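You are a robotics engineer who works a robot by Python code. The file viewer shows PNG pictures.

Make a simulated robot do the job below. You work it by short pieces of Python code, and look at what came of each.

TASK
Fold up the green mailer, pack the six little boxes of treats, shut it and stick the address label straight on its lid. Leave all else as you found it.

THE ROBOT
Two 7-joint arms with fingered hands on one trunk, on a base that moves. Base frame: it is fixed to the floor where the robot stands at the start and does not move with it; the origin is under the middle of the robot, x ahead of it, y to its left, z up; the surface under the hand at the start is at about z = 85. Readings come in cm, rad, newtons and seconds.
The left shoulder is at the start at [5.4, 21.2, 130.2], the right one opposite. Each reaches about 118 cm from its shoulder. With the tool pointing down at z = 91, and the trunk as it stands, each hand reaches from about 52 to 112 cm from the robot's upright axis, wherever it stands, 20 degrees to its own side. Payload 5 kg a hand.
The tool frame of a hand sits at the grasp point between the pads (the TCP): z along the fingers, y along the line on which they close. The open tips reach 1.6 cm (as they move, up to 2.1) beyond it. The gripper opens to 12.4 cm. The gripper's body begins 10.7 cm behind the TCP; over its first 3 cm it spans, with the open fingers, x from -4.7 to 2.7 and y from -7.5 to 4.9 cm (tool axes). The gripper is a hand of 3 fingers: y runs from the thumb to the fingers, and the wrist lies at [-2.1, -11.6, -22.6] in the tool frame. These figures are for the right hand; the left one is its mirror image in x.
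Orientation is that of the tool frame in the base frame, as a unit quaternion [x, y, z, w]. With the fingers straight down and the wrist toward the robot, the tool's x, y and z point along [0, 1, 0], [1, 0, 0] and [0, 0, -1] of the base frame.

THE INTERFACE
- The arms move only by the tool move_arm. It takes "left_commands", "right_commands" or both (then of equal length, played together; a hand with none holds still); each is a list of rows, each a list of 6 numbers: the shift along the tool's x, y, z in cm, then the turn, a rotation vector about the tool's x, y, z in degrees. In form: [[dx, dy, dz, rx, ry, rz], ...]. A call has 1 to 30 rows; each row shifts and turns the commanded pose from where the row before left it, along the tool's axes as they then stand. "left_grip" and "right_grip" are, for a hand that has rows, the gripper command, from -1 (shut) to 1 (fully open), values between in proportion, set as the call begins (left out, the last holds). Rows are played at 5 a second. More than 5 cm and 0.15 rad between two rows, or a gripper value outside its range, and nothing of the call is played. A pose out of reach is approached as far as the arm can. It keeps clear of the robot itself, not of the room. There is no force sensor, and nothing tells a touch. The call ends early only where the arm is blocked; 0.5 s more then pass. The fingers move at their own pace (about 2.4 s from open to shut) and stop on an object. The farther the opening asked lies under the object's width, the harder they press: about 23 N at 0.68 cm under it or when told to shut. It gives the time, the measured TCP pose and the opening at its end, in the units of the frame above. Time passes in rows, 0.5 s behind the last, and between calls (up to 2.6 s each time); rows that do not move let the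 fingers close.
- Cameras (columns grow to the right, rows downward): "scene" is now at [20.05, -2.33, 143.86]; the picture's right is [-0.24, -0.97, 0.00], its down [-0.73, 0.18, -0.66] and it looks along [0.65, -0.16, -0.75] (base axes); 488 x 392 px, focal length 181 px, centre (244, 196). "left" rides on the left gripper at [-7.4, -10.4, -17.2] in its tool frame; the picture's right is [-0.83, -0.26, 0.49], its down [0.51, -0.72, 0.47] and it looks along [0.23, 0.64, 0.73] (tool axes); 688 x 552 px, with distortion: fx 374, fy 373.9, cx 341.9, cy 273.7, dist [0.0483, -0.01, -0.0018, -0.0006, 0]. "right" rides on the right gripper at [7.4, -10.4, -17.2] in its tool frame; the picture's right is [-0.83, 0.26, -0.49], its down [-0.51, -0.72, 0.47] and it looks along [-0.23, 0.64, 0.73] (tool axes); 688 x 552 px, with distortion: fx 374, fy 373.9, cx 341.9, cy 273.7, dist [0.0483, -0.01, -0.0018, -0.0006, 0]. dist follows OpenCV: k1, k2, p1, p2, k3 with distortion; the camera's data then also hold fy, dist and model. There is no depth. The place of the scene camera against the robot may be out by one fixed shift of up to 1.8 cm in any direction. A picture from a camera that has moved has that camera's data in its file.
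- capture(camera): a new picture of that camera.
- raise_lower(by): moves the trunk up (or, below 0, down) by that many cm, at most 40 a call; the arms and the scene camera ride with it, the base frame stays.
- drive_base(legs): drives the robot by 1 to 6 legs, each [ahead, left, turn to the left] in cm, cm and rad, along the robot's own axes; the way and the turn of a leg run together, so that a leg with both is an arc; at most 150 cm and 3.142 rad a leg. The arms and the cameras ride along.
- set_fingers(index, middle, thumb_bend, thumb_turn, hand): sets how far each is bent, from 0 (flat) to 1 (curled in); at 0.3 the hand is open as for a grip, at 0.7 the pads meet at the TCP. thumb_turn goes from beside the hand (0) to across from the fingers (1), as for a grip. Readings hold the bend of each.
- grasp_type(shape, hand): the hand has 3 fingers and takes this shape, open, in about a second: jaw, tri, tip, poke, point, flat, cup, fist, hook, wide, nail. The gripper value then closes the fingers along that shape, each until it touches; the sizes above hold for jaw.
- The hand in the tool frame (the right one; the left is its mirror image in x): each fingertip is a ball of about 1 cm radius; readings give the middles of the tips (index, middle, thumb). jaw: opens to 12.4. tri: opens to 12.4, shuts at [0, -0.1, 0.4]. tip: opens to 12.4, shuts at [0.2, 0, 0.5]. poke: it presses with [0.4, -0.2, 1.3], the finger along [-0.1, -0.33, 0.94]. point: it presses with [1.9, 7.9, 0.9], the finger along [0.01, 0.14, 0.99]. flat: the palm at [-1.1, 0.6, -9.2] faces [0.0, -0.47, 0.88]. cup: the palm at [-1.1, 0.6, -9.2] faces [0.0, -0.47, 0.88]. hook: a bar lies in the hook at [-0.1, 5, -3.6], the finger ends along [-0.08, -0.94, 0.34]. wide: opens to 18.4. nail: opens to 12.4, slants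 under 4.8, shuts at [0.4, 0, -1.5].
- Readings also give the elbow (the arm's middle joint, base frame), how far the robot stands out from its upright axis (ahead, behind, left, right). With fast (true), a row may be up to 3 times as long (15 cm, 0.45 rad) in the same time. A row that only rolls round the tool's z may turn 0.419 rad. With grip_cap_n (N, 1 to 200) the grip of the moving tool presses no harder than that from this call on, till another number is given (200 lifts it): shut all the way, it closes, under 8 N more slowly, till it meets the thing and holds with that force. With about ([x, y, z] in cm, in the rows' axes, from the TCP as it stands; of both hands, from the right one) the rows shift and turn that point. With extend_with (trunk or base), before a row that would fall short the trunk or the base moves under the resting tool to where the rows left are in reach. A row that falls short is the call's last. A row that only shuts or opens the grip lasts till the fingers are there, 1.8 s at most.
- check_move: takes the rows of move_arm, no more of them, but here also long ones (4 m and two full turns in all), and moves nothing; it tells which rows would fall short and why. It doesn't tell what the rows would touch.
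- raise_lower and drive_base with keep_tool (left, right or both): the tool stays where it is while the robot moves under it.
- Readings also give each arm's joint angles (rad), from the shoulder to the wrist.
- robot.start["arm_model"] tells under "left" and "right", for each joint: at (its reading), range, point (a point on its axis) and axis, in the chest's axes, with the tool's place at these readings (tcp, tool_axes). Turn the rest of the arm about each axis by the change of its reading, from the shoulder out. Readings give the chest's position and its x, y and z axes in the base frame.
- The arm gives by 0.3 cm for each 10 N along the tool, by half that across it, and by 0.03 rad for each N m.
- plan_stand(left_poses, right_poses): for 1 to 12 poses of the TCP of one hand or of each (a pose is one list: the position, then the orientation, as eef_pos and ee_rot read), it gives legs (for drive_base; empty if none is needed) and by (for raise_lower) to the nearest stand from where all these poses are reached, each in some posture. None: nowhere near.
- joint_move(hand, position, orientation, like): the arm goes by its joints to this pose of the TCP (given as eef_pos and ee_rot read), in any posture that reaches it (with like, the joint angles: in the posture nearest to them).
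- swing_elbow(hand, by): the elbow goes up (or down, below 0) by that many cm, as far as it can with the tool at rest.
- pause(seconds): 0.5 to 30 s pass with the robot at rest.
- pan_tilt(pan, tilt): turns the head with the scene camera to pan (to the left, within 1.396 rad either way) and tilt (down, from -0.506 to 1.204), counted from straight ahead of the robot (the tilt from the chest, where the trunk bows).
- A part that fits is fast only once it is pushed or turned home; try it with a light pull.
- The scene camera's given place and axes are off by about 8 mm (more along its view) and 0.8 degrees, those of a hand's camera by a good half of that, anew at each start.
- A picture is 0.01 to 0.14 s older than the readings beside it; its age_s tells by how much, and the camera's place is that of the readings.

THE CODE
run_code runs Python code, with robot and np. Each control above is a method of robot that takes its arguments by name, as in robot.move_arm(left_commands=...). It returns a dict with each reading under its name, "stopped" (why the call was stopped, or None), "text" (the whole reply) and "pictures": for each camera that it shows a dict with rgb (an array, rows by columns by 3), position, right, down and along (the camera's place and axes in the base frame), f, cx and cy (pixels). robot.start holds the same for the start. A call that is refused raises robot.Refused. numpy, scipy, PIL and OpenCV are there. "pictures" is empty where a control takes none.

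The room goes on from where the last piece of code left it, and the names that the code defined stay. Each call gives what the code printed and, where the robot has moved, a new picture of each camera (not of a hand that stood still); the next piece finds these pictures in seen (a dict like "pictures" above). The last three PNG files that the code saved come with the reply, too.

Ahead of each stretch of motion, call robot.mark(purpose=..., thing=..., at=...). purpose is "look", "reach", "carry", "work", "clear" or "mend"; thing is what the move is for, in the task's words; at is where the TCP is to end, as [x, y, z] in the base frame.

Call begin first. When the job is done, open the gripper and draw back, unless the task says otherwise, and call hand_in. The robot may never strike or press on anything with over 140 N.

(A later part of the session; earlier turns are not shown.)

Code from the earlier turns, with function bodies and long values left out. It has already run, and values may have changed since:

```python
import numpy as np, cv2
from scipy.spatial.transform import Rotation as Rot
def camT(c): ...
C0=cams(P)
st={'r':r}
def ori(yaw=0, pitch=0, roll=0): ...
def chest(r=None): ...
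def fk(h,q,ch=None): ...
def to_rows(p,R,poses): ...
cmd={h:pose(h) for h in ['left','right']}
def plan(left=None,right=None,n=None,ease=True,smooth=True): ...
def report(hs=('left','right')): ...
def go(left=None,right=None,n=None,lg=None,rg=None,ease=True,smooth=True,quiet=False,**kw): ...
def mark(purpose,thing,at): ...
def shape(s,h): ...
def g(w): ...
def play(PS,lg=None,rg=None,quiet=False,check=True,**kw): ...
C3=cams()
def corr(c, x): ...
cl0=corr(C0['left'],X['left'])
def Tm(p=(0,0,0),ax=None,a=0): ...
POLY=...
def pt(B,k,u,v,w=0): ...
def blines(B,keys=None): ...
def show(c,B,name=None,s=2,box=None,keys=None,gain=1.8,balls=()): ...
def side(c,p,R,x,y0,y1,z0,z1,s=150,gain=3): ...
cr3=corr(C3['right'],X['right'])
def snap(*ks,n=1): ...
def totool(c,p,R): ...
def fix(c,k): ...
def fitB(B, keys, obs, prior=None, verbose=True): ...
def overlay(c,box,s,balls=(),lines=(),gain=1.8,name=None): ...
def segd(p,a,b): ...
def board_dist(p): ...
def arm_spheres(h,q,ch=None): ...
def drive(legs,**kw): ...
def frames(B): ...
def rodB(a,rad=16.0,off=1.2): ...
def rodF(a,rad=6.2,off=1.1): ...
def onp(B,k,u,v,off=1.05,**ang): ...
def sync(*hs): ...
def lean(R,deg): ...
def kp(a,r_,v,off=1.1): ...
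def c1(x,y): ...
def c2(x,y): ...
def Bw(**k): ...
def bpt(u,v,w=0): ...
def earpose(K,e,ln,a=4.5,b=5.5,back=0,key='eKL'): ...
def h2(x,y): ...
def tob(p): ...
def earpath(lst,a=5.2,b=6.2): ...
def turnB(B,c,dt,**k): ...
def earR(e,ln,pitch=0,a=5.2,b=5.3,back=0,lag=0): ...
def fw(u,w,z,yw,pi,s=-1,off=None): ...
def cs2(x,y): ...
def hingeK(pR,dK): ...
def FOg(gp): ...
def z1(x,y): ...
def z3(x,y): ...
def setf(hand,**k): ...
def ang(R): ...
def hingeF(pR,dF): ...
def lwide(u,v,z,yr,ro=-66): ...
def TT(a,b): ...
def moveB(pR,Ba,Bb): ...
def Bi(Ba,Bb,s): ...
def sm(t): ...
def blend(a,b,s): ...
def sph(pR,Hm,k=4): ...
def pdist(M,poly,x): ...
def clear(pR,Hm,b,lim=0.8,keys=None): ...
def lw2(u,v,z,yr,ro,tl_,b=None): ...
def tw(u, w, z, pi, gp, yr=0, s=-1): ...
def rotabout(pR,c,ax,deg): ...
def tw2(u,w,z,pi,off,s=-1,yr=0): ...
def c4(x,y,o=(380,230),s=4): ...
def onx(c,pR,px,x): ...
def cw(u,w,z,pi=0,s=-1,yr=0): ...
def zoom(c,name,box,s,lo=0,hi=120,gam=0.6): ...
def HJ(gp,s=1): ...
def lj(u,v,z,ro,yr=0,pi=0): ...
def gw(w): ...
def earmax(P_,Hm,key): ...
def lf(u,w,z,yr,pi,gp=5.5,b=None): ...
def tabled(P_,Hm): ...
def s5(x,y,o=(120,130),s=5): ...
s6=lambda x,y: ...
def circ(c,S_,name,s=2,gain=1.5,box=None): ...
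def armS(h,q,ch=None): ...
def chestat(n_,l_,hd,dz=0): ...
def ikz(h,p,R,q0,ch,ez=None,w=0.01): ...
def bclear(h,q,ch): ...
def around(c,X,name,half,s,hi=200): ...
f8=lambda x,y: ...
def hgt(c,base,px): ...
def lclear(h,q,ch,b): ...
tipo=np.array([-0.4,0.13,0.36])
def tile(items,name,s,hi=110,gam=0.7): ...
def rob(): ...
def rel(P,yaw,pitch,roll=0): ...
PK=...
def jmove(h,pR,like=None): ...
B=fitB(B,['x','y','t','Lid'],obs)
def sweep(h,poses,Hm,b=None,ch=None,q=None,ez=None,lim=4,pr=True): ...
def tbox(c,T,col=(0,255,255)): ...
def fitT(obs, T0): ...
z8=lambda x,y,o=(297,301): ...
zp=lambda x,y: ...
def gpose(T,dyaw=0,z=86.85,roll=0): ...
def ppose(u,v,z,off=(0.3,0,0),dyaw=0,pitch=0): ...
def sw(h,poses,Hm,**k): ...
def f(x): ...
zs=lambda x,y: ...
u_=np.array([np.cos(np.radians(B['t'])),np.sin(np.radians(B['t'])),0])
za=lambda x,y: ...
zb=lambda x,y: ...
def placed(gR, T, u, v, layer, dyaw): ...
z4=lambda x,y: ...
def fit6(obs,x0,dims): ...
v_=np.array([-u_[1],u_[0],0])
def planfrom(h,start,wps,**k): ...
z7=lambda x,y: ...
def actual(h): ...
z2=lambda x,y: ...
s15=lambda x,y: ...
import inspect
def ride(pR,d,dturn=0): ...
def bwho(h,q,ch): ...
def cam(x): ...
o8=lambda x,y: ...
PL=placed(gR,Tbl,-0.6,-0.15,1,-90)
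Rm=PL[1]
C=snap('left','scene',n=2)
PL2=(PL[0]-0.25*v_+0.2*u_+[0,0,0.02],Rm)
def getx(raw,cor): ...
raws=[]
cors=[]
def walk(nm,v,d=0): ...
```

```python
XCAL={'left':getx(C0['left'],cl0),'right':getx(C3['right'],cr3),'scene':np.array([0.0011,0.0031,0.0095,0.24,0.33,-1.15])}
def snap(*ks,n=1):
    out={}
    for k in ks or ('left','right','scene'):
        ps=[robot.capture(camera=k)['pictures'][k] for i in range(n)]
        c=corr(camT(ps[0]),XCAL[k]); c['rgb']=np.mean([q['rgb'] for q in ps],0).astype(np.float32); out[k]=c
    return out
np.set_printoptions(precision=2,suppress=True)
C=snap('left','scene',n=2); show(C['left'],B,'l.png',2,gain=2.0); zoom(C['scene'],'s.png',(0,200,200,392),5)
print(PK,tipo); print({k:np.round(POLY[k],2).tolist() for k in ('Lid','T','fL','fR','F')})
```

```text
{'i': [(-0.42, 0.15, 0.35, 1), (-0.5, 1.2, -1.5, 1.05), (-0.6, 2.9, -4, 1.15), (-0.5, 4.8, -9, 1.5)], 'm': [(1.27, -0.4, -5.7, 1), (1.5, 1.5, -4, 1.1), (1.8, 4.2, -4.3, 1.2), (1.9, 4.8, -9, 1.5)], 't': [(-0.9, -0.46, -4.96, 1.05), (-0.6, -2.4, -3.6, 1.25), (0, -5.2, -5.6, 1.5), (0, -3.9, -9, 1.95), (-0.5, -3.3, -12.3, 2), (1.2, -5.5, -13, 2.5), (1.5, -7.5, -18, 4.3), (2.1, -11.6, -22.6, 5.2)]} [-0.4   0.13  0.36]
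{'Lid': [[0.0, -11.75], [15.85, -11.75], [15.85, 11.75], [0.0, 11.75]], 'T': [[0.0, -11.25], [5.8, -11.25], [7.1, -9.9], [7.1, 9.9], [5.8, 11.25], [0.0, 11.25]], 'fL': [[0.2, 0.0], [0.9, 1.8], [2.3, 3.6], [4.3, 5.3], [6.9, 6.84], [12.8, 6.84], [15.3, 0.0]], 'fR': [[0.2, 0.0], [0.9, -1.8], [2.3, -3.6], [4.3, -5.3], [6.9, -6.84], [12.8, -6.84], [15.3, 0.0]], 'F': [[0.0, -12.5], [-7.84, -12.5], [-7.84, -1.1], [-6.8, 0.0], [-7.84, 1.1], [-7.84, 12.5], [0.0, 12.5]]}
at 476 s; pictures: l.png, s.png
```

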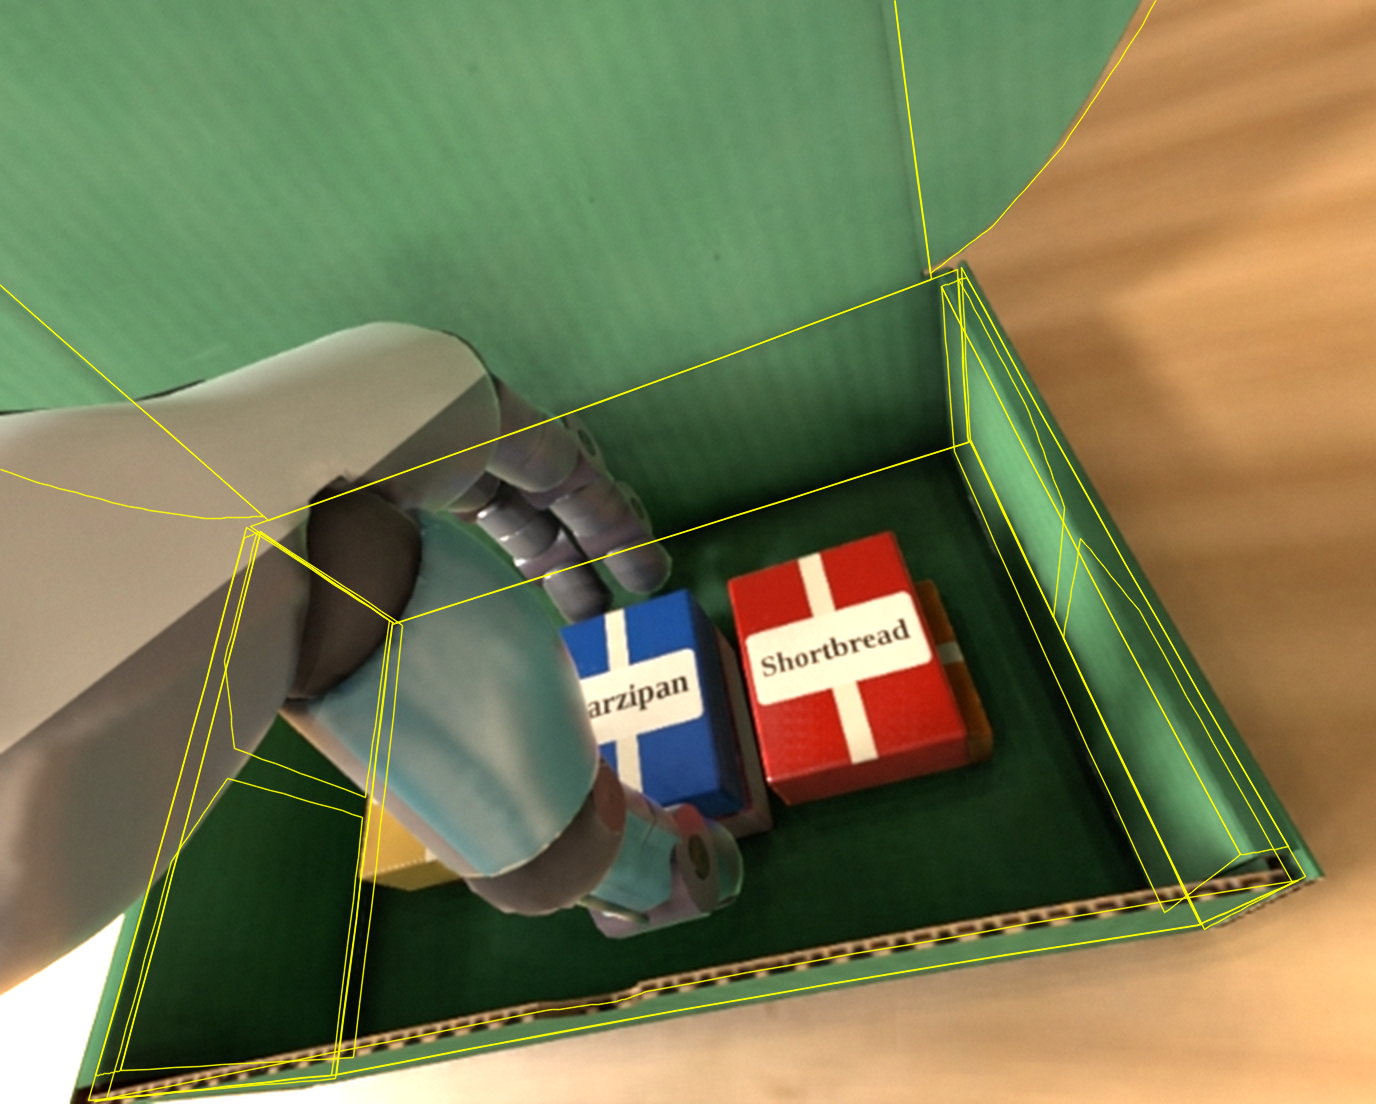

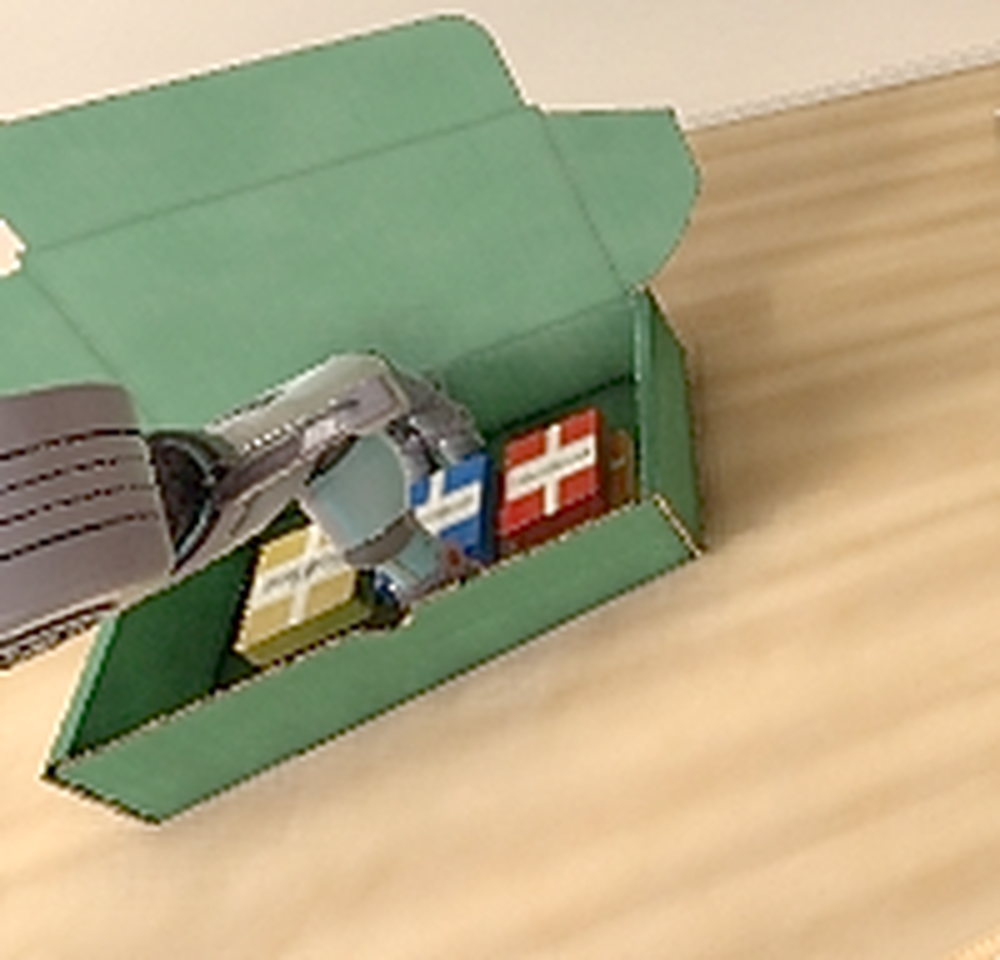

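```python
SG={'left':1,'right':-1}
def hs(h,al,be=0,b=None,rl=0):
    b=b or B; s=SG[h]; a,e=np.radians(al),np.radians(be)
    z=np.array([np.cos(a),-s*np.sin(a),0]); y=np.array([np.sin(a),s*np.cos(a),0]); R=np.c_[np.cross(y,z),y,z]
    # beta: pitch the wrist-to-tip line down, about the horizontal axis across it
    d=R@np.array([0,11.7,23.]); d/=np.linalg.norm(d); ax=np.cross([0,0,1],d)
    R=Rot.from_rotvec(d*np.radians(rl)*s).as_matrix()@R
    R=Rot.from_rotvec(ax*e).as_matrix()@R
    return Rot.from_euler('z',b['t'],degrees=True).as_matrix()@R
TIP={'left':np.array([-0.4,0.13,0.36]),'right':np.array([0.4,0.13,0.36])}
PKM={'left':PK,'right':{k:[(-q[0],)+tuple(q[1:]) for q in v] for k,v in PK.items()}}
def tp(h,P,al,be=0,b=None,rl=0):
    R=hs(h,al,be,b,rl); return (np.array(P)-R@TIP[h],R)
def bw(b=None,**k): d=dict(b or B); d.update(k); return d
print(pt(B,'Lid',9.3,0,1.1),pt(B,'Lid',9.3,0,-1.1))
KEY={'left':[],'right':[]}
KEY['left'].append(('support',tp('left',pt(B,'Lid',9.3,-4,1.4),48,5),B))
KEY['right'].append(('tuck0',tp('right',pt(B,'T',4.8,-9.6,-1.6),40,12),B))
b=bw(Lid=-7,T=125); KEY['right'].append(('tuck125',tp('right',pt(b,'T',5.2,-9.4,-1.1),40,15),b))
for h,f in (('left','fL'),('right','fR')):
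    s=SG[h]
    b=bw(Lid=-7,T=62); KEY[h].append(('fl0',tp(h,pt(b,f,10.5,s*5.6,-1.6),40,10),b))
    b=bw(Lid=-5,T=62,fL=100,fR=100); KEY[h].append(('fl100',tp(h,pt(b,f,11,s*4.5,-1.1),52,10),b))
    b=bw(Lid=55,T=62,fL=100,fR=100); KEY[h].append(('tilt',tp(h,pt(b,f,11,s*4.5,-1.1),55,15),b))
b=bw(Lid=69,T=106,fL=90,fR=90); KEY['right'].append(('tuckin',tp('right',pt(b,'T',4.2,-3,-1.1),35,12),b))
KEY['left'].append(('lid69',tp('left',pt(b,'Lid',12.5,3,-1.1),50,35),b))
b=bw(Lid=90,T=90,fL=90,fR=90); KEY['left'].append(('lid90',tp('left',pt(b,'Lid',13.5,2,-1.1),50,38),b))
A,hd0=rob()
for stand in [(A[0],A[1],hd0),(A[0],A[1],5),(23,10,5),(23,20,5),(23,30,8)]:
    ch=chestat(*stand); print('STAND',np.round(stand,1),ch[0])
    for h in KEY:
        q=np.array(st['r'][h+'_joint angles'])
        for nm,(p,R),b in KEY[h]:
            if h=='left' and nm=='support': q=np.array([0.8,0.9,-0.8,2.0,0,0,0])
            q,e=ikz(h,p,R,q,ch,None); J=fk(h,q,ch)[2]
            print(' ',h,nm,'e%.1f'%e,'el',J[3].round(0),'wr',J[5].round(0),'q',q.round(1),'bd %.1f'%bclear(h,q,ch), clear((p,R),PKM[h],b,0.9,['Lid','T','fL','fR','F','SL','SR']) if stand[2]==hd0 else '')
```

```text
[ 97.36  35.3  102.4 ] [ 99.5   35.66 102.03]
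STAND [ 27.2   4.5 -19.6] [ 30.44   3.42 131.09]
  left support e0.0 el [33. 28. 83.] wr [ 72.  36. 102.] q [ 0.1  0.   0.6  2.3  0.5 -0.6  1.2] bd 31.5 {'Lid:i0.00': 0.29, 'Lid:m2.00': 0.02}
  left fl0 e0.0 el [34. 41. 86.] wr [ 71.  54. 105.] q [ 0.1  0.3  0.9  2.1  0.8 -0.7  1.3] bd 47.0 {'fL:i0.75': -0.06}
  left fl100 e0.0 el [27. 44. 89.] wr [ 67.  53. 106.] q [-0.1  0.3  0.9  2.2  1.  -0.7  1.1] bd 47.4 {'fL:i0.00': 0.02}
  left tilt e0.0 el [17. 41. 92.] wr [ 59.  53. 100.] q [-0.3  0.2  0.9  2.2  1.3 -0.6  0.9] bd 46.1 {'fL:i0.00': 0.01}
  left lid69 e1.1 el [26. 41. 88.] wr [ 64.  43. 111.] q [-0.1  0.2  0.8  2.5  0.7 -1.2  1.4] bd 37.4 {'Lid:i0.00': 0.02, 'Lid:m2.00': -0.89, 'T:m0.50': -0.25, 'fL:m2.50': -0.34}
  left lid90 e1.1 el [22. 40. 89.] wr [ 63.  41. 107.] q [-0.2  0.2  0.7  2.5  0.6 -1.1  1.4] bd 35.6 {'Lid:i0.00': 0.02, 'Lid:m2.00': -0.52, 'T:m1.50': 0.24, 'F:m1.25': 0.81}
  right tuck0 e0.0 el [51. -6. 91.] wr [ 80.  17. 116.] q [ 0.8 -0.4 -0.9  1.7 -0.4 -1.   2. ] bd 10.1 {'T:i1.00': -0.22}
  right tuck125 e0.0 el [44. -8. 87.] wr [ 72.  16. 112.] q [ 0.6 -0.3 -1.   1.9 -0.5 -1.   2. ] bd 12.8 {'T:i0.00': 0.01}
  right fl0 e0.0 el [ 45. -14.  87.] wr [ 79.   9. 105.] q [ 0.7 -0.2 -0.9  1.7 -0.4 -0.8  2. ] bd 4.1 {'fR:i0.75': -0.06}
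  right fl100 e0.0 el [ 45. -19.  87.] wr [ 74.   8. 106.] q [ 0.7 -0.  -1.   1.9 -0.2 -0.8  2. ] bd 6.8 {'fR:i0.00': 0.02}
  right tilt e0.0 el [ 38. -23.  84.] wr [ 67.   6. 100.] q [ 0.6  0.1 -1.   2.  -0.2 -0.8  2. ] bd 8.0 {'fR:i0.00': 0.01}
  right tuckin e0.0 el [28. -9. 83.] wr [57. 22. 98.] q [ 0.3 -0.1 -1.2  1.9 -1.  -0.9  2.4] bd 19.1 {'T:i0.00': -0.01, 'F:i0.00': 0.82, 'F:m2.00': 0.35}
STAND [27.2  4.5  5. ] [ 30.58   4.85 131.09]
  left support e0.0 el [33. 28. 83.] wr [ 72.  36. 102.] q [ 0.4  0.   0.1  2.1  0.4 -0.7  1.2] bd 31.5 
  left fl0 e0.0 el [34. 41. 85.] wr [ 71.  54. 105.] q [ 0.4  0.3  0.4  2.   0.6 -0.8  1.3] bd 46.9 
  left fl100 e0.0 el [28. 45. 86.] wr [ 67.  53. 106.] q [ 0.3  0.4  0.4  2.1  0.9 -0.8  1.2] bd 47.4 
  left tilt e0.0 el [17. 44. 88.] wr [ 59.  53. 100.] q [ 0.   0.4  0.4  2.2  1.  -0.7  1. ] bd 46.1 
  left lid69 e0.0 el [28. 41. 85.] wr [ 63.  42. 111.] q [ 0.3  0.3  0.2  2.4  0.4 -1.3  1.4] bd 36.7 
  left lid90 e0.0 el [25. 39. 85.] wr [ 62.  40. 108.] q [ 0.2  0.3  0.2  2.4  0.4 -1.3  1.4] bd 35.0 
  right tuck0 e0.0 el [48.  3. 88.] wr [ 80.  17. 116.] q [ 0.6 -0.4 -0.4  1.9 -0.5 -1.   1.7] bd 12.5 
  right tuck125 e0.0 el [39.  1. 86.] wr [ 72.  16. 112.] q [ 0.4 -0.3 -0.5  2.1 -0.5 -1.   1.7] bd 14.8 
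  right fl0 e0.0 el [43. -6. 84.] wr [ 79.   9. 105.] q [ 0.5 -0.2 -0.3  2.  -0.4 -0.8  1.7] bd 5.2 
  right fl100 e0.0 el [ 42. -12.  83.] wr [ 74.   8. 106.] q [ 0.5 -0.  -0.5  2.1 -0.2 -0.8  1.7] bd 7.5 
  right tilt e0.0 el [ 34. -17.  82.] wr [ 67.   6. 100.] q [ 0.3  0.1 -0.5  2.2 -0.2 -0.8  1.7] bd 8.0 
  right tuckin e0.0 el [22. -3. 86.] wr [57. 22. 98.] q [ 0.1 -0.3 -0.7  2.  -1.1 -0.7  2.2] bd 19.1 
STAND [23 10  5] [ 26.35  10.38 131.09]
  left support e0.0 el [33. 28. 83.] wr [ 72.  36. 102.] q [ 0.4 -0.1  0.1  2.   0.3 -0.7  1.2] bd 31.4 
  left fl0 e0.0 el [35. 40. 84.] wr [ 71.  54. 105.] q [ 0.5  0.1  0.3  2.   0.5 -0.8  1.3] bd 46.6 
  left fl100 e0.0 el [29. 44. 84.] wr [ 67.  53. 106.] q [ 0.4  0.2  0.3  2.1  0.7 -0.8  1.2] bd 47.4 
  left tilt e0.0 el [18. 45. 85.] wr [ 59.  53. 100.] q [ 0.1  0.3  0.3  2.2  0.8 -0.8  1.1] bd 46.1 
  left lid69 e0.0 el [30. 39. 83.] wr [ 63.  42. 111.] q [ 0.4  0.1  0.1  2.3  0.3 -1.4  1.4] bd 36.7 
  left lid90 e0.0 el [26. 38. 83.] wr [ 62.  40. 108.] q [ 0.3  0.1  0.1  2.3  0.2 -1.3  1.4] bd 35.0 
  right tuck0 e0.0 el [46.  8. 89.] wr [ 80.  17. 116.] q [ 0.7 -0.4 -0.2  1.9 -0.3 -0.9  1.5] bd 14.4 
  right tuck125 e0.0 el [37.  7. 86.] wr [ 72.  16. 112.] q [ 0.5 -0.3 -0.3  2.1 -0.4 -0.9  1.5] bd 14.8 
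  right fl0 e0.0 el [41. -1. 85.] wr [ 79.   9. 105.] q [ 0.5 -0.2 -0.2  1.9 -0.2 -0.7  1.6] bd 6.5 
  right fl100 e0.0 el [39. -7. 83.] wr [ 74.   8. 106.] q [ 0.5 -0.  -0.3  2.1  0.  -0.8  1.5] bd 8.7 
  right tilt e0.0 el [ 31. -12.  82.] wr [ 67.   6. 100.] q [ 0.3  0.1 -0.3  2.1  0.1 -0.7  1.5] bd 8.0 
  right tuckin e0.0 el [17.  6. 88.] wr [57. 22. 98.] q [ 0.  -0.4 -0.5  2.1 -0.9 -0.5  1.9] bd 19.1 
STAND [23 20  5] [ 26.35  20.38 131.09]
  left support e0.0 el [33. 27. 85.] wr [ 72.  36. 102.] q [ 0.4 -0.3  0.   2.   0.1 -0.6  1.1] bd 31.4 
  left fl0 e0.0 el [36. 39. 83.] wr [ 71.  54. 105.] q [ 0.5 -0.1  0.3  2.1  0.3 -0.8  1.2] bd 45.7 
  left fl100 e0.0 el [31. 42. 83.] wr [ 67.  53. 106.] q [ 0.4 -0.   0.2  2.2  0.5 -0.9  1.1] bd 47.4 
  left tilt e0.0 el [20. 43. 83.] wr [ 59.  53. 100.] q [ 0.1  0.   0.2  2.3  0.6 -0.8  1.1] bd 46.1 
  left lid69 e0.0 el [30. 33. 83.] wr [ 63.  42. 111.] q [ 0.4 -0.2  0.   2.4 -0.  -1.4  1.2] bd 36.7 
  left lid90 e0.0 el [26. 33. 83.] wr [ 62.  40. 108.] q [ 0.3 -0.2 -0.   2.4 -0.  -1.3  1.2] bd 35.0 
  right tuck0 e0.0 el [45. 17. 88.] wr [ 80.  17. 116.] q [ 0.7 -0.4 -0.1  2.  -0.1 -1.   1.3] bd 16.7 
  right tuck125 e0.0 el [36. 16. 86.] wr [ 72.  16. 112.] q [ 0.4 -0.3 -0.1  2.2 -0.1 -1.   1.3] bd 14.8 
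  right fl0 e0.0 el [40.  8. 84.] wr [ 79.   9. 105.] q [ 0.5 -0.2  0.   2.   0.1 -0.8  1.3] bd 7.1 
  right fl100 e0.0 el [37.  3. 83.] wr [ 74.   8. 106.] q [ 0.4 -0.1 -0.1  2.1  0.3 -0.9  1.2] bd 9.1 
  right tilt e0.0 el [27. -2. 83.] wr [ 67.   6. 100.] q [ 0.2  0.  -0.1  2.2  0.4 -0.8  1.2] bd 8.0 
  right tuckin e0.0 el [14. 16. 88.] wr [57. 22. 98.] q [-0.  -0.4 -0.3  2.2 -0.4 -0.5  1.5] bd 19.1 
STAND [23 30  8] [ 26.33  30.55 131.09]
  left support e0.0 el [31. 35. 86.] wr [ 72.  36. 102.] q [ 0.4 -0.4 -0.2  2.  -0.2 -0.5  1.4] bd 32.0 
  left fl0 e0.0 el [33. 47. 83.] wr [ 71.  54. 105.] q [ 0.4 -0.1 -0.   2.1 -0.  -0.8  1.4] bd 48.9 
  left fl100 e0.0 el [29. 52. 83.] wr [ 67.  53. 106.] q [ 0.4 -0.  -0.1  2.2  0.2 -0.8  1.4] bd 47.4 
  left tilt e0.0 el [18. 54. 83.] wr [ 59.  53. 100.] q [ 0.2  0.1 -0.1  2.3  0.2 -0.7  1.4] bd 46.1 
  left lid69 e0.0 el [29. 41. 84.] wr [ 63.  42. 111.] q [ 0.3 -0.2 -0.3  2.3 -0.2 -1.4  1.4] bd 36.7 
  left lid90 e0.0 el [25. 41. 84.] wr [ 62.  40. 108.] q [ 0.3 -0.2 -0.3  2.3 -0.3 -1.3  1.4] bd 35.0 
  right tuck0 e0.0 el [47. 28. 89.] wr [ 80.  17. 116.] q [ 0.7 -0.4  0.2  2.1  0.1 -1.1  1. ] bd 16.8 
  right tuck125 e0.0 el [38. 27. 86.] wr [ 72.  16. 112.] q [ 0.5 -0.4  0.2  2.3  0.1 -1.1  1. ] bd 14.8 
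  right fl0 e0.0 el [41. 19. 84.] wr [ 79.   9. 105.] q [ 0.5 -0.2  0.3  2.   0.4 -0.9  1. ] bd 7.1 
  right fl100 e0.0 el [37. 15. 83.] wr [ 74.   8. 106.] q [ 0.4 -0.1  0.3  2.2  0.6 -1.   0.9] bd 9.1 
  right tilt e0.0 el [27. 12. 83.] wr [ 67.   6. 100.] q [ 0.2 -0.1  0.3  2.2  0.7 -1.   0.8] bd 8.0 
  right tuckin e0.0 el [14. 24. 88.] wr [57. 22. 98.] q [-0.1 -0.4 -0.   2.3  0.1 -0.5  1.1] bd 19.1
at 476 s; pictures: none, as the robot has not moved
```

```python
p0,R0_=cmd['left']
PRE=tp('left',pt(B,'Lid',9.3,-3,6),48,8)
w1=[(p0+[-0.1,0,4.5],R0_),(p0+[-1.0,0.3,9],blend((p0,R0_),PRE,0.08)[1]),(p0+[-1.5,0,12.5],blend((p0,R0_),PRE,0.5)[1]),PRE]
PS1=planfrom('left',cmd['left'],w1)
q1=sweep('left',PS1,HJ(7.6,-1)); print(q1)
A,hd0=rob()
for stand in [(15,22,5)]:
    q=q1
    for s_ in np.linspace(0.1,1,10):
        ch=chestat(*(np.array([A[0],A[1],hd0])*(1-s_)+s_*np.array(stand))); q,e=ikz('left',*PRE,q,ch)
    print('STAND',stand,q,fk('left',q,ch)[2][3])
    for h in KEY:
        if h=='right':
            q=np.array(st['r']['right_joint angles']); prev=fk('right',q,ch)[:2]
        else: prev=PRE
        for nm,pR,b in KEY[h]:
            for s_ in np.linspace(0.1,1,10): q,e=ikz(h,*blend(prev,pR,s_),q,ch)
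            prev=pR; J=fk(h,q,ch)[2]
            print(' ',h,nm,'e%.1f'%e,'el',J[3].round(0),'wr',J[5].round(0),'q',q.round(1),'bd %.1f'%bclear(h,q,ch))
print([ (k,v) for k,v in st['r'].items() if 'stand' in k or 'out' in k])
```

```text
0 [88.6 33.2 92.3] [  9.5  -0.  -12. ] e0.0 el [ 51.  69. 128.] q5 -1.09 arm 5.0 Lid 15 bd 26.9 hand ('Lid:i2.00', 1.06)
1 [88.2 33.3 96. ] [ 10.3   1.  -14.1] e0.0 el [ 49.  70. 127.] q5 -1.12 arm 6.1 Lid 15 bd 28.2 hand ('Lid:i2.00', 2.09)
2 [87.5 33.5 98.9] [ 12.    3.3 -19.1] e0.0 el [ 45.  70. 126.] q5 -1.09 arm 7.8 Lid 15 bd 30.4 hand ('Lid:i2.00', 3.44)
3 [ 87.4  33.4 100.1] [ 13.9   6.  -25.4] e0.0 el [ 42.  70. 125.] q5 -1.02 arm 8.9 Lid 15 bd 32.2 hand None
4 [ 87.2  33.4 101. ] [ 15.7   8.9 -32.3] e0.3 el [ 39.  70. 124.] q5 -0.93 arm 9.6 Lid 15 bd 34.1 hand None
5 [ 87.1  33.3 101.6] [ 17.3  11.8 -39.5] e0.7 el [ 36.  70. 122.] q5 -0.83 arm 10.1 Lid 15 bd 34.8 hand None
6 [ 87.1  33.2 102. ] [ 18.5  14.9 -46.9] e1.0 el [ 33.  69. 118.] q5 -0.75 arm 10.8 Lid 15 bd 34.9 hand None
7 [ 87.4  33.  102.3] [ 19.3  18.1 -54.2] e0.9 el [ 30.  66. 113.] q5 -0.70 arm 11.2 F 15 bd 34.7 hand None
8 [ 88.2  32.8 102.5] [ 19.4  21.8 -61.3] e0.5 el [ 28.  63. 107.] q5 -0.69 arm 10.3 F 15 bd 34.1 hand None
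9 [ 89.2  32.5 102.7] [ 18.4  26.1 -67.9] e0.0 el [ 32.  67. 115.] q5 -0.68 arm 9.4 F 15 bd 33.3 hand None
10 [ 90.5  32.2 102.8] [ 15.6  31.9 -73.9] e0.8 el [ 35.  69. 119.] q5 -0.73 arm 9.1 F 15 bd 33.1 hand ('Lid:i0.00', 3.22)
11 [ 91.6  31.9 102.9] [  9.6  40.6 -78.9] e2.4 el [ 35.  69. 118.] q5 -0.70 arm 9.6 SL 15 bd 33.5 hand ('Lid:m0.00', 2.21)
12 [ 92.7  31.7 102.9] [ -2.7  54.9 -82.7] e3.8 el [ 35.  68. 117.] q5 -0.68 arm 9.0 Lid 15 bd 33.8 hand ('Lid:m0.00', 1.28)
[ 2.43  2.13 -2.52  2.41 -0.29 -0.68  2.95]
STAND (15, 22, 5) [ 0.81  0.52 -0.78  1.99 -0.41 -0.92  2.59] [37.4  66.86 92.96]
  left support e0.0 el [39. 64. 93.] wr [ 72.  36. 102.] q [ 0.8  0.5 -0.8  1.8 -0.5 -0.8  2.6] bd 32.0
  left fl0 e0.0 el [34. 77. 99.] wr [ 71.  54. 105.] q [ 0.8  0.8 -0.6  1.9 -0.2 -0.8  2.7] bd 52.2
  left fl100 e0.0 el [ 31.  80. 102.] wr [ 67.  53. 106.] q [ 0.8  0.9 -0.7  2.  -0.2 -0.7  2.6] bd 47.4
  left tilt e0.0 el [ 25.  81. 101.] wr [ 59.  53. 100.] q [ 0.6  0.9 -0.7  2.1 -0.3 -0.7  2.7] bd 46.1
  left lid69 e0.0 el [ 38.  76. 100.] wr [ 63.  42. 111.] q [ 0.9  0.7 -0.8  2.2  0.2 -1.3  2.4] bd 36.7
  left lid90 e0.0 el [36. 75. 99.] wr [ 62.  40. 108.] q [ 0.9  0.7 -0.9  2.2  0.1 -1.3  2.4] bd 35.0
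  right tuck0 e0.0 el [43. 20. 91.] wr [ 80.  17. 116.] q [ 0.8 -0.4  0.1  1.8 -0.  -0.9  1.2] bd 16.8
  right tuck125 e0.0 el [35. 19. 88.] wr [ 72.  16. 112.] q [ 0.6 -0.4  0.   2.  -0.  -1.   1.2] bd 14.8
  right fl0 e0.0 el [39. 11. 87.] wr [ 79.   9. 105.] q [ 0.7 -0.2  0.1  1.8  0.2 -0.7  1.2] bd 7.1
  right fl100 e0.0 el [36.  7. 85.] wr [ 74.   8. 106.] q [ 0.6 -0.1  0.   1.9  0.4 -0.9  1.1] bd 9.1
  right tilt e0.0 el [27.  3. 83.] wr [ 67.   6. 100.] q [ 0.4 -0.   0.   2.   0.5 -0.8  1. ] bd 8.0
  right tuckin e0.0 el [14. 18. 86.] wr [57. 22. 98.] q [ 0.1 -0.4 -0.2  2.1 -0.3 -0.6  1.4] bd 19.1
[("left joints allow a turn about the tool's z of", [0.873, -1.571]), ('stands out', [54.9, 26.0, 77.4, 49.7])]
at 476 s; pictures: none, as the robot has not moved
```

```python
E1=(p0+[-2.5,0.3,12],ori(14,8,-30))
w1=[(p0+[-0.1,0,4.5],R0_),(p0+[-1.0,0.3,9],ori(10.5,1,-15)),E1]
PS1=planfrom('left',cmd['left'],w1)
q1=sw('left',PS1,HJ(7.6,-1))
def leg(n_,l_,hd):
    A,h0=rob(); D=np.radians(hd-h0); m=np.radians(h0)+D/2; d=np.array([n_,l_])-A[:2]
    v=np.array([[np.cos(m),np.sin(m)],[-np.sin(m),np.cos(m)]])@d/np.sinc(D/2/np.pi); return [float(v[0]),float(v[1]),float(D)]
print(leg(15,22,5))
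mark('clear','blue box of treats',E1[0])
play({'left':PS1})
mark('reach','lid of the green mailer',PRE[0])
r=drive([leg(15,22,5)],keep_tool='left')
C=snap(n=2); zoom(C['scene'],'s.png',(0,0,488,392),2.5); show(C['left'],B,'l.png',2,gain=2.0)
```

```text
0 [88.6 33.2 92.7] [  9.5  -0.  -12. ] e0.0 el [ 51.  69. 128.] q5 -1.10 arm 5.0 Lid 15 bd 27.0 hand ('Lid:i2.00', 1.12)
2 [87.1 33.5 99.8] [ 11.6   3.  -19.1] e0.0 el [ 44.  70. 126.] q5 -1.11 arm 8.3 Lid 15 bd 30.8 hand ('Lid:i2.00', 3.96)
4 [ 86.1  33.5 101.5] [ 14.   8. -30.] e0.8 el [ 38.  70. 124.] q5 -0.94 arm 9.9 T 15 bd 34.6 hand None
[-14.468552176009103, 15.954119293847016, 0.42908851424871447]
rows 5
left p [ 85.96  33.45 101.58] dev [-0.14 -0.02  0.04] rot [-0.12 -0.05  0.5 ] gap 7.5 jaw elbow [ 38.3   69.99 124.33] 
   tips [[90.64, 34.68, 101.61], [89.75, 36.61, 100.58], [81.69, 31.06, 101.11]] tool [[-0.82, 4.74, 0.51], [1.54, 4.78, 0.43], [-0.05, -4.89, 0.44]] 
   q [2.159, 2.023, -2.032, 2.501, 0.653, -0.962, 1.705]
robot [14.88 22.22  0.  ] 5.166815845661138 stopped None
left p [ 86.02  33.71 101.61] dev [-0.08  0.24  0.07] rot [ 0.14 -0.01  0.6 ] gap 7.5 jaw elbow [ 52.28  77.24 135.46] 
   tips [[90.7, 34.95, 101.65], [89.81, 36.88, 100.62], [81.76, 31.32, 101.14]] tool [[-0.82, 4.74, 0.51], [1.54, 4.78, 0.43], [-0.05, -4.89, 0.44]] 
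   q [2.112, 0.759, -2.021, 2.094, 0.649, -1.028, 2.244]
right p [62.63  6.33 98.92] dev [ 0.14 -0.11 -0.08] rot [ 0.09 -0.32  0.11] gap 3.22 fingers elbow [  4.93 -19.03  90.17] 
   tips [[63.4, 8.41, 100.38], [65.05, 6.61, 100.48], [62.05, 5.36, 97.06]] tool [[0.91, 2.42, 0.62], [-1.53, 2.41, 0.47], [-0.27, -2.13, 0.35]] 
   q [-0.155, 0.38, 0.325, 2.445, 1.524, -0.733, -0.89]
at 483 s; pictures: scene, right, left, s.png, l.png
```

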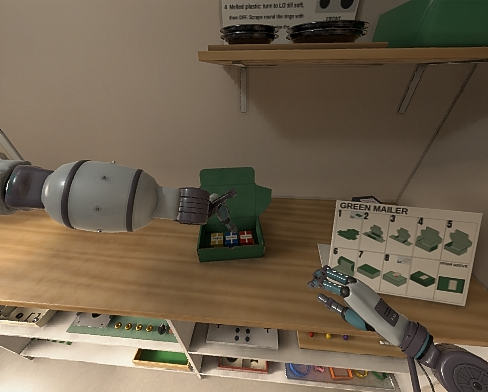

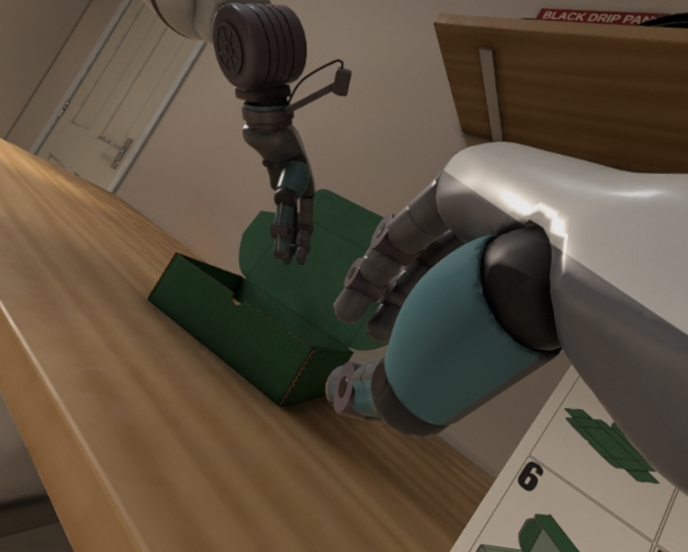

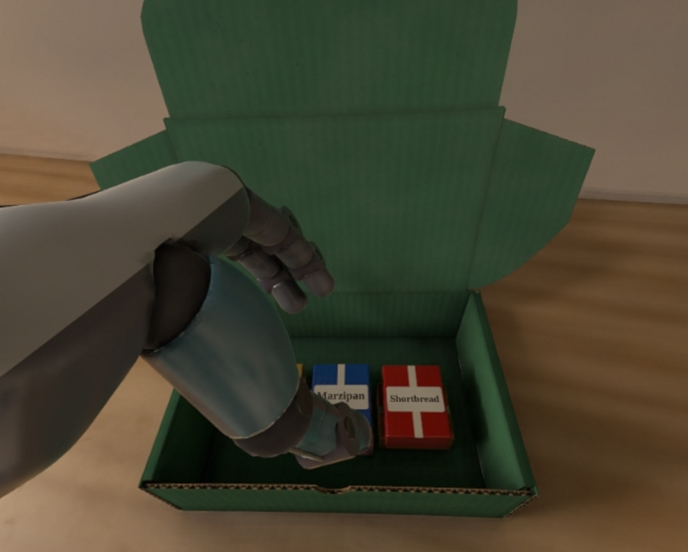

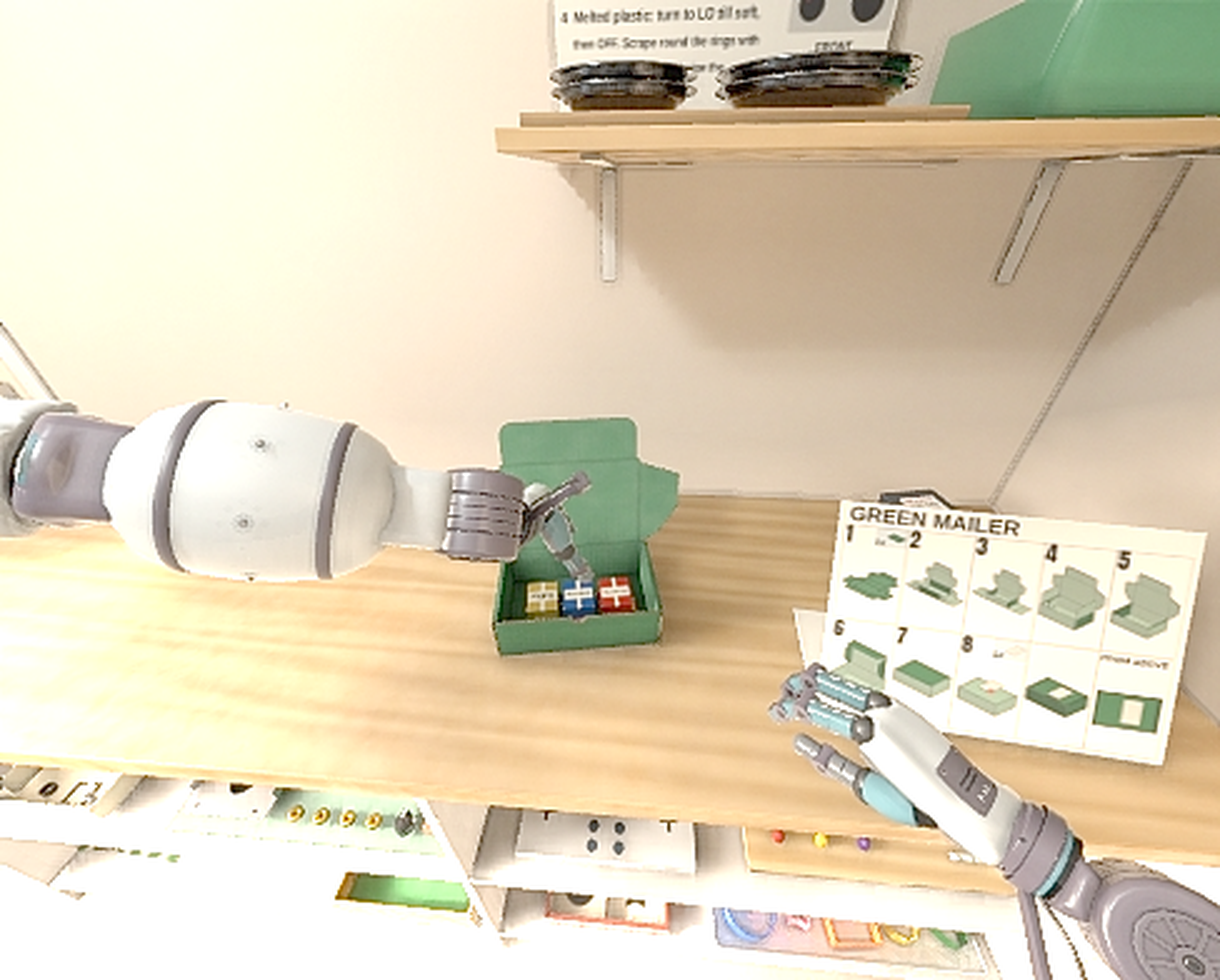

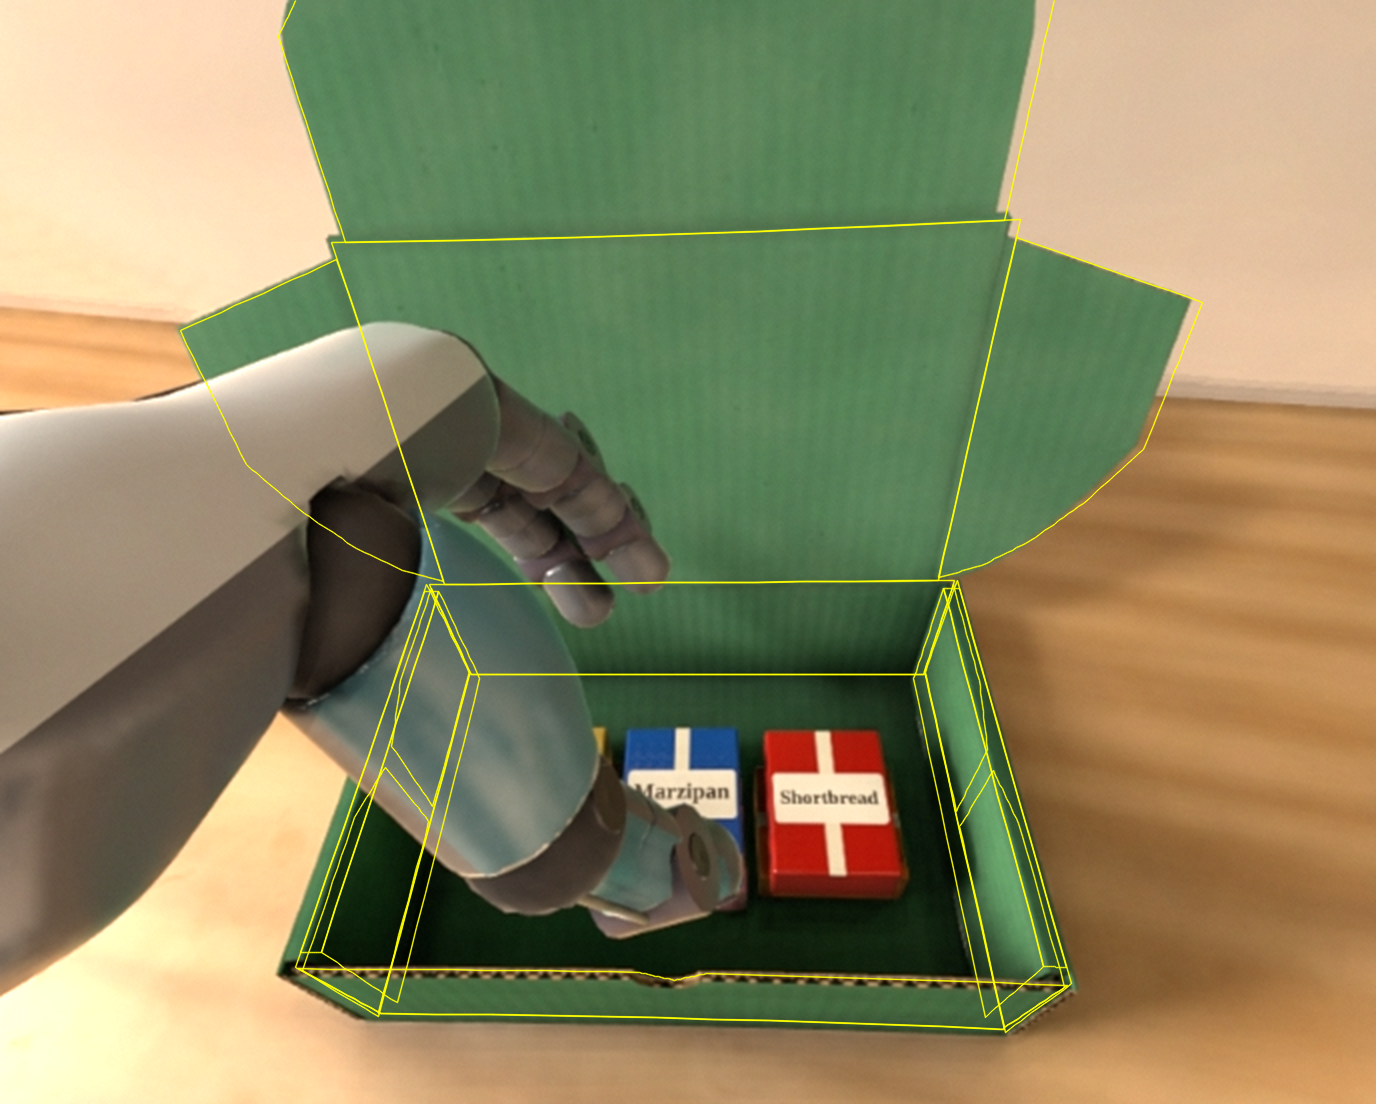

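```python
c=C['left']
obs=[(c,'F',-7.9,12.85,*h2(277,974)),(c,'F',-7.9,-12.85,*h2(1077,991)),(c,'Lid',15.95,11.75,*h2(328,238)),(c,'Lid',15.95,-11.75,*h2(1010,214)),(c,'fL',12.8,6.84,*h2(178,332)),(c,'fR',12.8,-6.84,*h2(1191,299)),(c,'Lid',0,-11.75,*h2(936,580)),(c,'F',0,-12.85,*h2(1004,1034)),(c,'F',0,12.85,*h2(366,1020))]
B=fitB(B,['x','y','t','Lid'],obs)
u_=frames(B)['base'][:3,0]; v_=frames(B)['base'][:3,1]
PREL=tp('left',pt(B,'Lid',9.3,-3.7,4),48,10); 
for ez in (None,100):
    q=np.array(st['r']['left_joint angles']); ch=chest()
    if ez: 
        for z_ in np.linspace(135,ez,8): q,e=ikz('left',*cmd['left'],q,ch,z_)
        print(q,e)
    for s_ in np.linspace(0.1,1,10):
        q,e=ikz('left',*blend(cmd['left'],PREL,s_),q,ch)
    print(ez,e,q,fk('left',q,ch)[2][3])
```

```text
{'x': 88.55, 'y': 34.05, 't': 9.61, 'Lid': -10.66} res [ 0.9  0.6 -1.  -0.2  0.   0.2 -0.1  0.3 -0.2 -1.3 -0.   0.6 -1.2  1.6  1.5 -0.1  0.2 -0.4]
None 0.0003709779086339847 [ 1.19  0.68 -1.22  1.95 -0.35 -1.06  2.95] [ 45.79  73.59 104.6 ]
[ 1.05  0.57 -0.72  2.09  0.43 -1.51  1.43] 0.00012784976056781245
100 0.00016945144128632295 [ 0.64  0.21 -0.44  1.95 -0.28 -0.82  2.09] [33.84 53.66 85.96]
at 483 s; pictures: none, as the robot has not moved
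```

```python
def tclear(h,q,ch):
    return min(np.hypot(max(59-x[0],0),max(x[2]-85.05,0))-r_ for x,r_ in armS(h,q,ch))
def chk(PS,bs=None,step=1,qs=None,lim=1.0,Hm=None):
    ch=chest(); qs=dict(qs or {h:np.array(st['r'][h+'_joint angles']) for h in ('left','right')}); N=len(next(iter(PS.values()))); Hm=Hm or PKM
    for i in range(N):
        b=bs[i] if isinstance(bs,list) else (bs or B); s_=''
        for h in PS:
            qs[h],e=ikz(h,*PS[h][i],qs[h],ch)
            if i%step==0 or i==N-1:
                cl_=clear(PS[h][i],Hm[h],b,lim,['Lid','T','fL','fR','F','SL','SR','K'])
                s_+=' | %s e%.1f el%s q5 %.1f q6 %.1f bd %.0f tb %.0f %s'%(h[0],e,fk(h,qs[h],ch)[2][3].round(0),qs[h][5],qs[h][6],bclear(h,qs[h],ch),tclear(h,qs[h],ch),cl_)
        if s_:
            a,b_=armS('left',qs['left'],ch),armS('right',qs['right'],ch)
            print(i,'hh %.1f'%min(np.linalg.norm(x-y)-r1-r2 for x,r1 in a for y,r2 in b_),s_)
    return qs
SUP=tp('left',pt(B,'Lid',9.3,-3.7,1.3),41,6)
PREL=tp('left',pt(B,'Lid',9.3,-3.7,2.5),41,6)
wl=[(cmd['left'][0]+[1,-0.5,0.8],blend(cmd['left'],PREL,0.4)[1]),PREL]
TK0=tp('right',pt(B,'T',4.7,-9.5,-2.0),45,12)
wr=[tp('right',pt(B,'T',1.5,-17.5,14),42,12),tp('right',pt(B,'T',4.7,-16.5,1),45,12),tp('right',pt(B,'T',4.7,-13.8,-2.1),45,12),TK0]
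PS=plan(left=wl,right=wr)
q=np.array(st['r']['left_joint angles'])
for z_ in np.linspace(135,107,8): q,e=ikz('left',*cmd['left'],q,chest(),z_)
qs=chk(PS,qs={'left':q,'right':np.array(st['r']['right_joint angles'])},lim=2)
```

```text
0 hh 24.1  | l e0.0 el[ 46.  75. 107.] q5 -1.4 q6 1.6 bd 35 tb 17 {} | r e0.1 el[  5. -18.  90.] q5 -0.7 q6 -0.8 bd 18 tb 13 {}
1 hh 23.7  | l e0.0 el[ 45.  75. 106.] q5 -1.4 q6 1.7 bd 35 tb 18 {} | r e0.5 el[  6. -18.  89.] q5 -0.7 q6 -0.7 bd 18 tb 14 {}
2 hh 23.3  | l e0.0 el[ 45.  75. 105.] q5 -1.4 q6 1.7 bd 35 tb 18 {} | r e0.8 el[  7. -17.  89.] q5 -0.7 q6 -0.5 bd 17 tb 15 {}
3 hh 22.8  | l e0.0 el[ 44.  75. 105.] q5 -1.3 q6 1.8 bd 34 tb 18 {} | r e1.1 el[  9. -15.  87.] q5 -0.7 q6 -0.4 bd 16 tb 16 {}
4 hh 22.4  | l e0.0 el[ 43.  75. 104.] q5 -1.3 q6 1.8 bd 34 tb 18 {} | r e1.3 el[ 11. -12.  86.] q5 -0.7 q6 -0.2 bd 15 tb 17 {}
5 hh 22.2  | l e0.0 el[ 43.  75. 103.] q5 -1.3 q6 1.9 bd 34 tb 18 {} | r e1.3 el[14. -8. 84.] q5 -0.8 q6 -0.0 bd 14 tb 17 {}
6 hh 22.1  | l e0.0 el[ 42.  74. 102.] q5 -1.3 q6 1.9 bd 34 tb 17 {} | r e1.1 el[17. -3. 83.] q5 -0.9 q6 0.2 bd 12 tb 16 {}
7 hh 22.2  | l e0.0 el[ 41.  74. 101.] q5 -1.2 q6 2.0 bd 34 tb 16 {} | r e0.6 el[20.  3. 82.] q5 -1.0 q6 0.3 bd 11 tb 15 {}
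8 hh 20.4  | l e0.0 el[40. 73. 99.] q5 -1.2 q6 2.0 bd 34 tb 15 {} | r e0.0 el[23.  8. 83.] q5 -1.1 q6 0.5 bd 10 tb 15 {}
9 hh 18.4  | l e0.0 el[39. 72. 98.] q5 -1.2 q6 2.1 bd 33 tb 14 {} | r e0.0 el[27. 12. 84.] q5 -1.1 q6 0.6 bd 9 tb 14 {}
10 hh 16.8  | l e0.0 el[39. 71. 97.] q5 -1.1 q6 2.2 bd 33 tb 13 {} | r e0.0 el[30. 16. 85.] q5 -1.2 q6 0.7 bd 8 tb 13 {}
11 hh 15.8  | l e0.0 el[38. 70. 96.] q5 -1.1 q6 2.2 bd 33 tb 12 {} | r e0.0 el[32. 18. 86.] q5 -1.2 q6 0.8 bd 8 tb 12 {}
12 hh 15.4  | l e0.0 el[38. 69. 94.] q5 -1.1 q6 2.3 bd 32 tb 11 {} | r e0.0 el[35. 18. 87.] q5 -1.2 q6 1.0 bd 7 tb 12 {}
13 hh 14.6  | l e0.0 el[38. 67. 93.] q5 -1.1 q6 2.3 bd 32 tb 9 {} | r e0.0 el[38. 18. 88.] q5 -1.1 q6 1.0 bd 7 tb 11 {}
14 hh 13.0  | l e0.0 el[38. 66. 92.] q5 -1.0 q6 2.4 bd 32 tb 8 {} | r e0.0 el[41. 17. 89.] q5 -1.1 q6 1.0 bd 8 tb 9 {}
15 hh 11.7  | l e0.0 el[38. 64. 92.] q5 -1.0 q6 2.4 bd 32 tb 7 {} | r e0.0 el[44. 17. 91.] q5 -1.1 q6 1.0 bd 9 tb 8 {}
16 hh 9.5  | l e0.0 el[38. 63. 91.] q5 -1.0 q6 2.5 bd 31 tb 6 {} | r e0.0 el[46. 18. 92.] q5 -1.0 q6 1.0 bd 10 tb 8 {}
17 hh 6.6  | l e0.0 el[38. 62. 90.] q5 -1.0 q6 2.5 bd 31 tb 6 {} | r e0.0 el[45. 19. 92.] q5 -1.0 q6 1.0 bd 12 tb 8 {'T:i0.00': 1.47, 'T:t1.00': 1.75}
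18 hh 4.6  | l e0.0 el[38. 60. 90.] q5 -0.9 q6 2.6 bd 31 tb 5 {'Lid:i0.00': 1.4, 'Lid:m2.00': 1.84} | r e0.0 el[44. 20. 92.] q5 -1.0 q6 1.1 bd 15 tb 8 {'T:i1.00': 0.31, 'T:m1.00': 1.21, 'T:t0.50': 1.18}
at 483 s; pictures: none, as the robot has not moved
```

```python
SUP=tp('left',pt(B,'Lid',9.3,-3.2,1.3),44,8)
PREL=tp('left',pt(B,'Lid',9.3,-3.2,2.2),44,8)
wl=[(cmd['left'][0]+[1,-0.5,0.8],blend(cmd['left'],PREL,0.4)[1]),PREL]
TK0=tp('right',pt(B,'T',4.7,-9.6,-2.1),46,12)
wr[-1]=TK0
mark('reach','lid and tuck of the green mailer',PREL[0])
st['r']=robot.swing_elbow(hand='left',by=-28)
shape('poke','left'); shape('poke','right')
report()
PS=plan(left=wl,right=wr)
t=robot.check_move(left_commands=to_rows(*cmd['left'],PS['left']),right_commands=to_rows(*cmd['right'],PS['right']))['text']; print(t[:600])
qs=chk(PS,step=4,lim=2)
```

```text
left p [ 85.98  33.62 101.61] dev [-0.12  0.15  0.07] rot [0.02 0.07 0.73] gap 0.0 poke elbow [ 46.75  75.65 108.25] 
   tips [[86.27, 33.22, 101.44], [83.78, 36.78, 106.09], [84.9, 34.86, 106.3]] tool [[-0.35, 0.08, 0.38], [1.27, -0.47, -5.75], [-0.79, -0.32, -4.9]] 
   q [1.26, 0.719, -0.998, 2.093, 0.515, -1.407, 1.651]
right p [62.59  6.35 98.93] dev [ 0.1  -0.09 -0.07] rot [ 0.09 -0.32  0.11] gap 0.01 poke elbow [  5.35 -18.93  90.76] 
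   tips [[63.0, 7.42, 99.37], [60.6, 2.48, 101.77], [59.06, 4.73, 101.98]] tool [[0.46, 1.01, 0.52], [-1.32, -0.47, -5.01], [1.36, 0.03, -4.75]] 
   q [-0.157, 0.379, 0.325, 2.445, 1.525, -0.733, -0.894]
every row is in reach
left fingertips at the last pose, as now bent (base frame): [[102.1, 1.8, 102.6], [97.7, 6.3, 101.7], [98.5, 5.6, 103.7]]
right fingertips at the last pose, as now bent (base frame): [[108.4, -6.5, 112.8], [102.9, -8.9, 112.3], [103.9, -8.9, 114.8]]
0 hh 24.1  | l e0.0 el[ 46.  75. 108.] q5 -1.4 q6 1.7 bd 35 tb 17 {} | r e0.0 el[  5. -18.  90.] q5 -0.7 q6 -0.8 bd 18 tb 13 {}
4 hh 22.6  | l e0.0 el[ 44.  76. 105.] q5 -1.3 q6 1.8 bd 34 tb 18 {} | r e1.2 el[ 11. -12.  86.] q5 -0.8 q6 -0.2 bd 15 tb 17 {}
8 hh 20.9  | l e0.0 el[ 41.  74. 101.] q5 -1.2 q6 2.1 bd 34 tb 16 {} | r e0.0 el[23.  8. 83.] q5 -1.1 q6 0.5 bd 10 tb 15 {}
12 hh 16.0  | l e0.0 el[39. 71. 96.] q5 -1.1 q6 2.3 bd 33 tb 12 {} | r e0.0 el[35. 18. 87.] q5 -1.2 q6 1.0 bd 7 tb 12 {}
16 hh 11.1  | l e0.0 el[39. 65. 93.] q5 -1.0 q6 2.5 bd 32 tb 8 {} | r e0.0 el[45. 18. 92.] q5 -1.0 q6 1.0 bd 10 tb 8 {}
18 hh 6.6  | l e0.0 el[39. 63. 91.] q5 -0.9 q6 2.6 bd 32 tb 6 {'Lid:i0.00': 1.09, 'Lid:m2.00': 1.3} | r e0.0 el[45. 20. 92.] q5 -1.0 q6 1.0 bd 14 tb 8 {'T:i1.00': 0.47, 'T:m1.00': 1.34, 'T:t0.75': 1.07}
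at 489 s; pictures: scene, right, left
```

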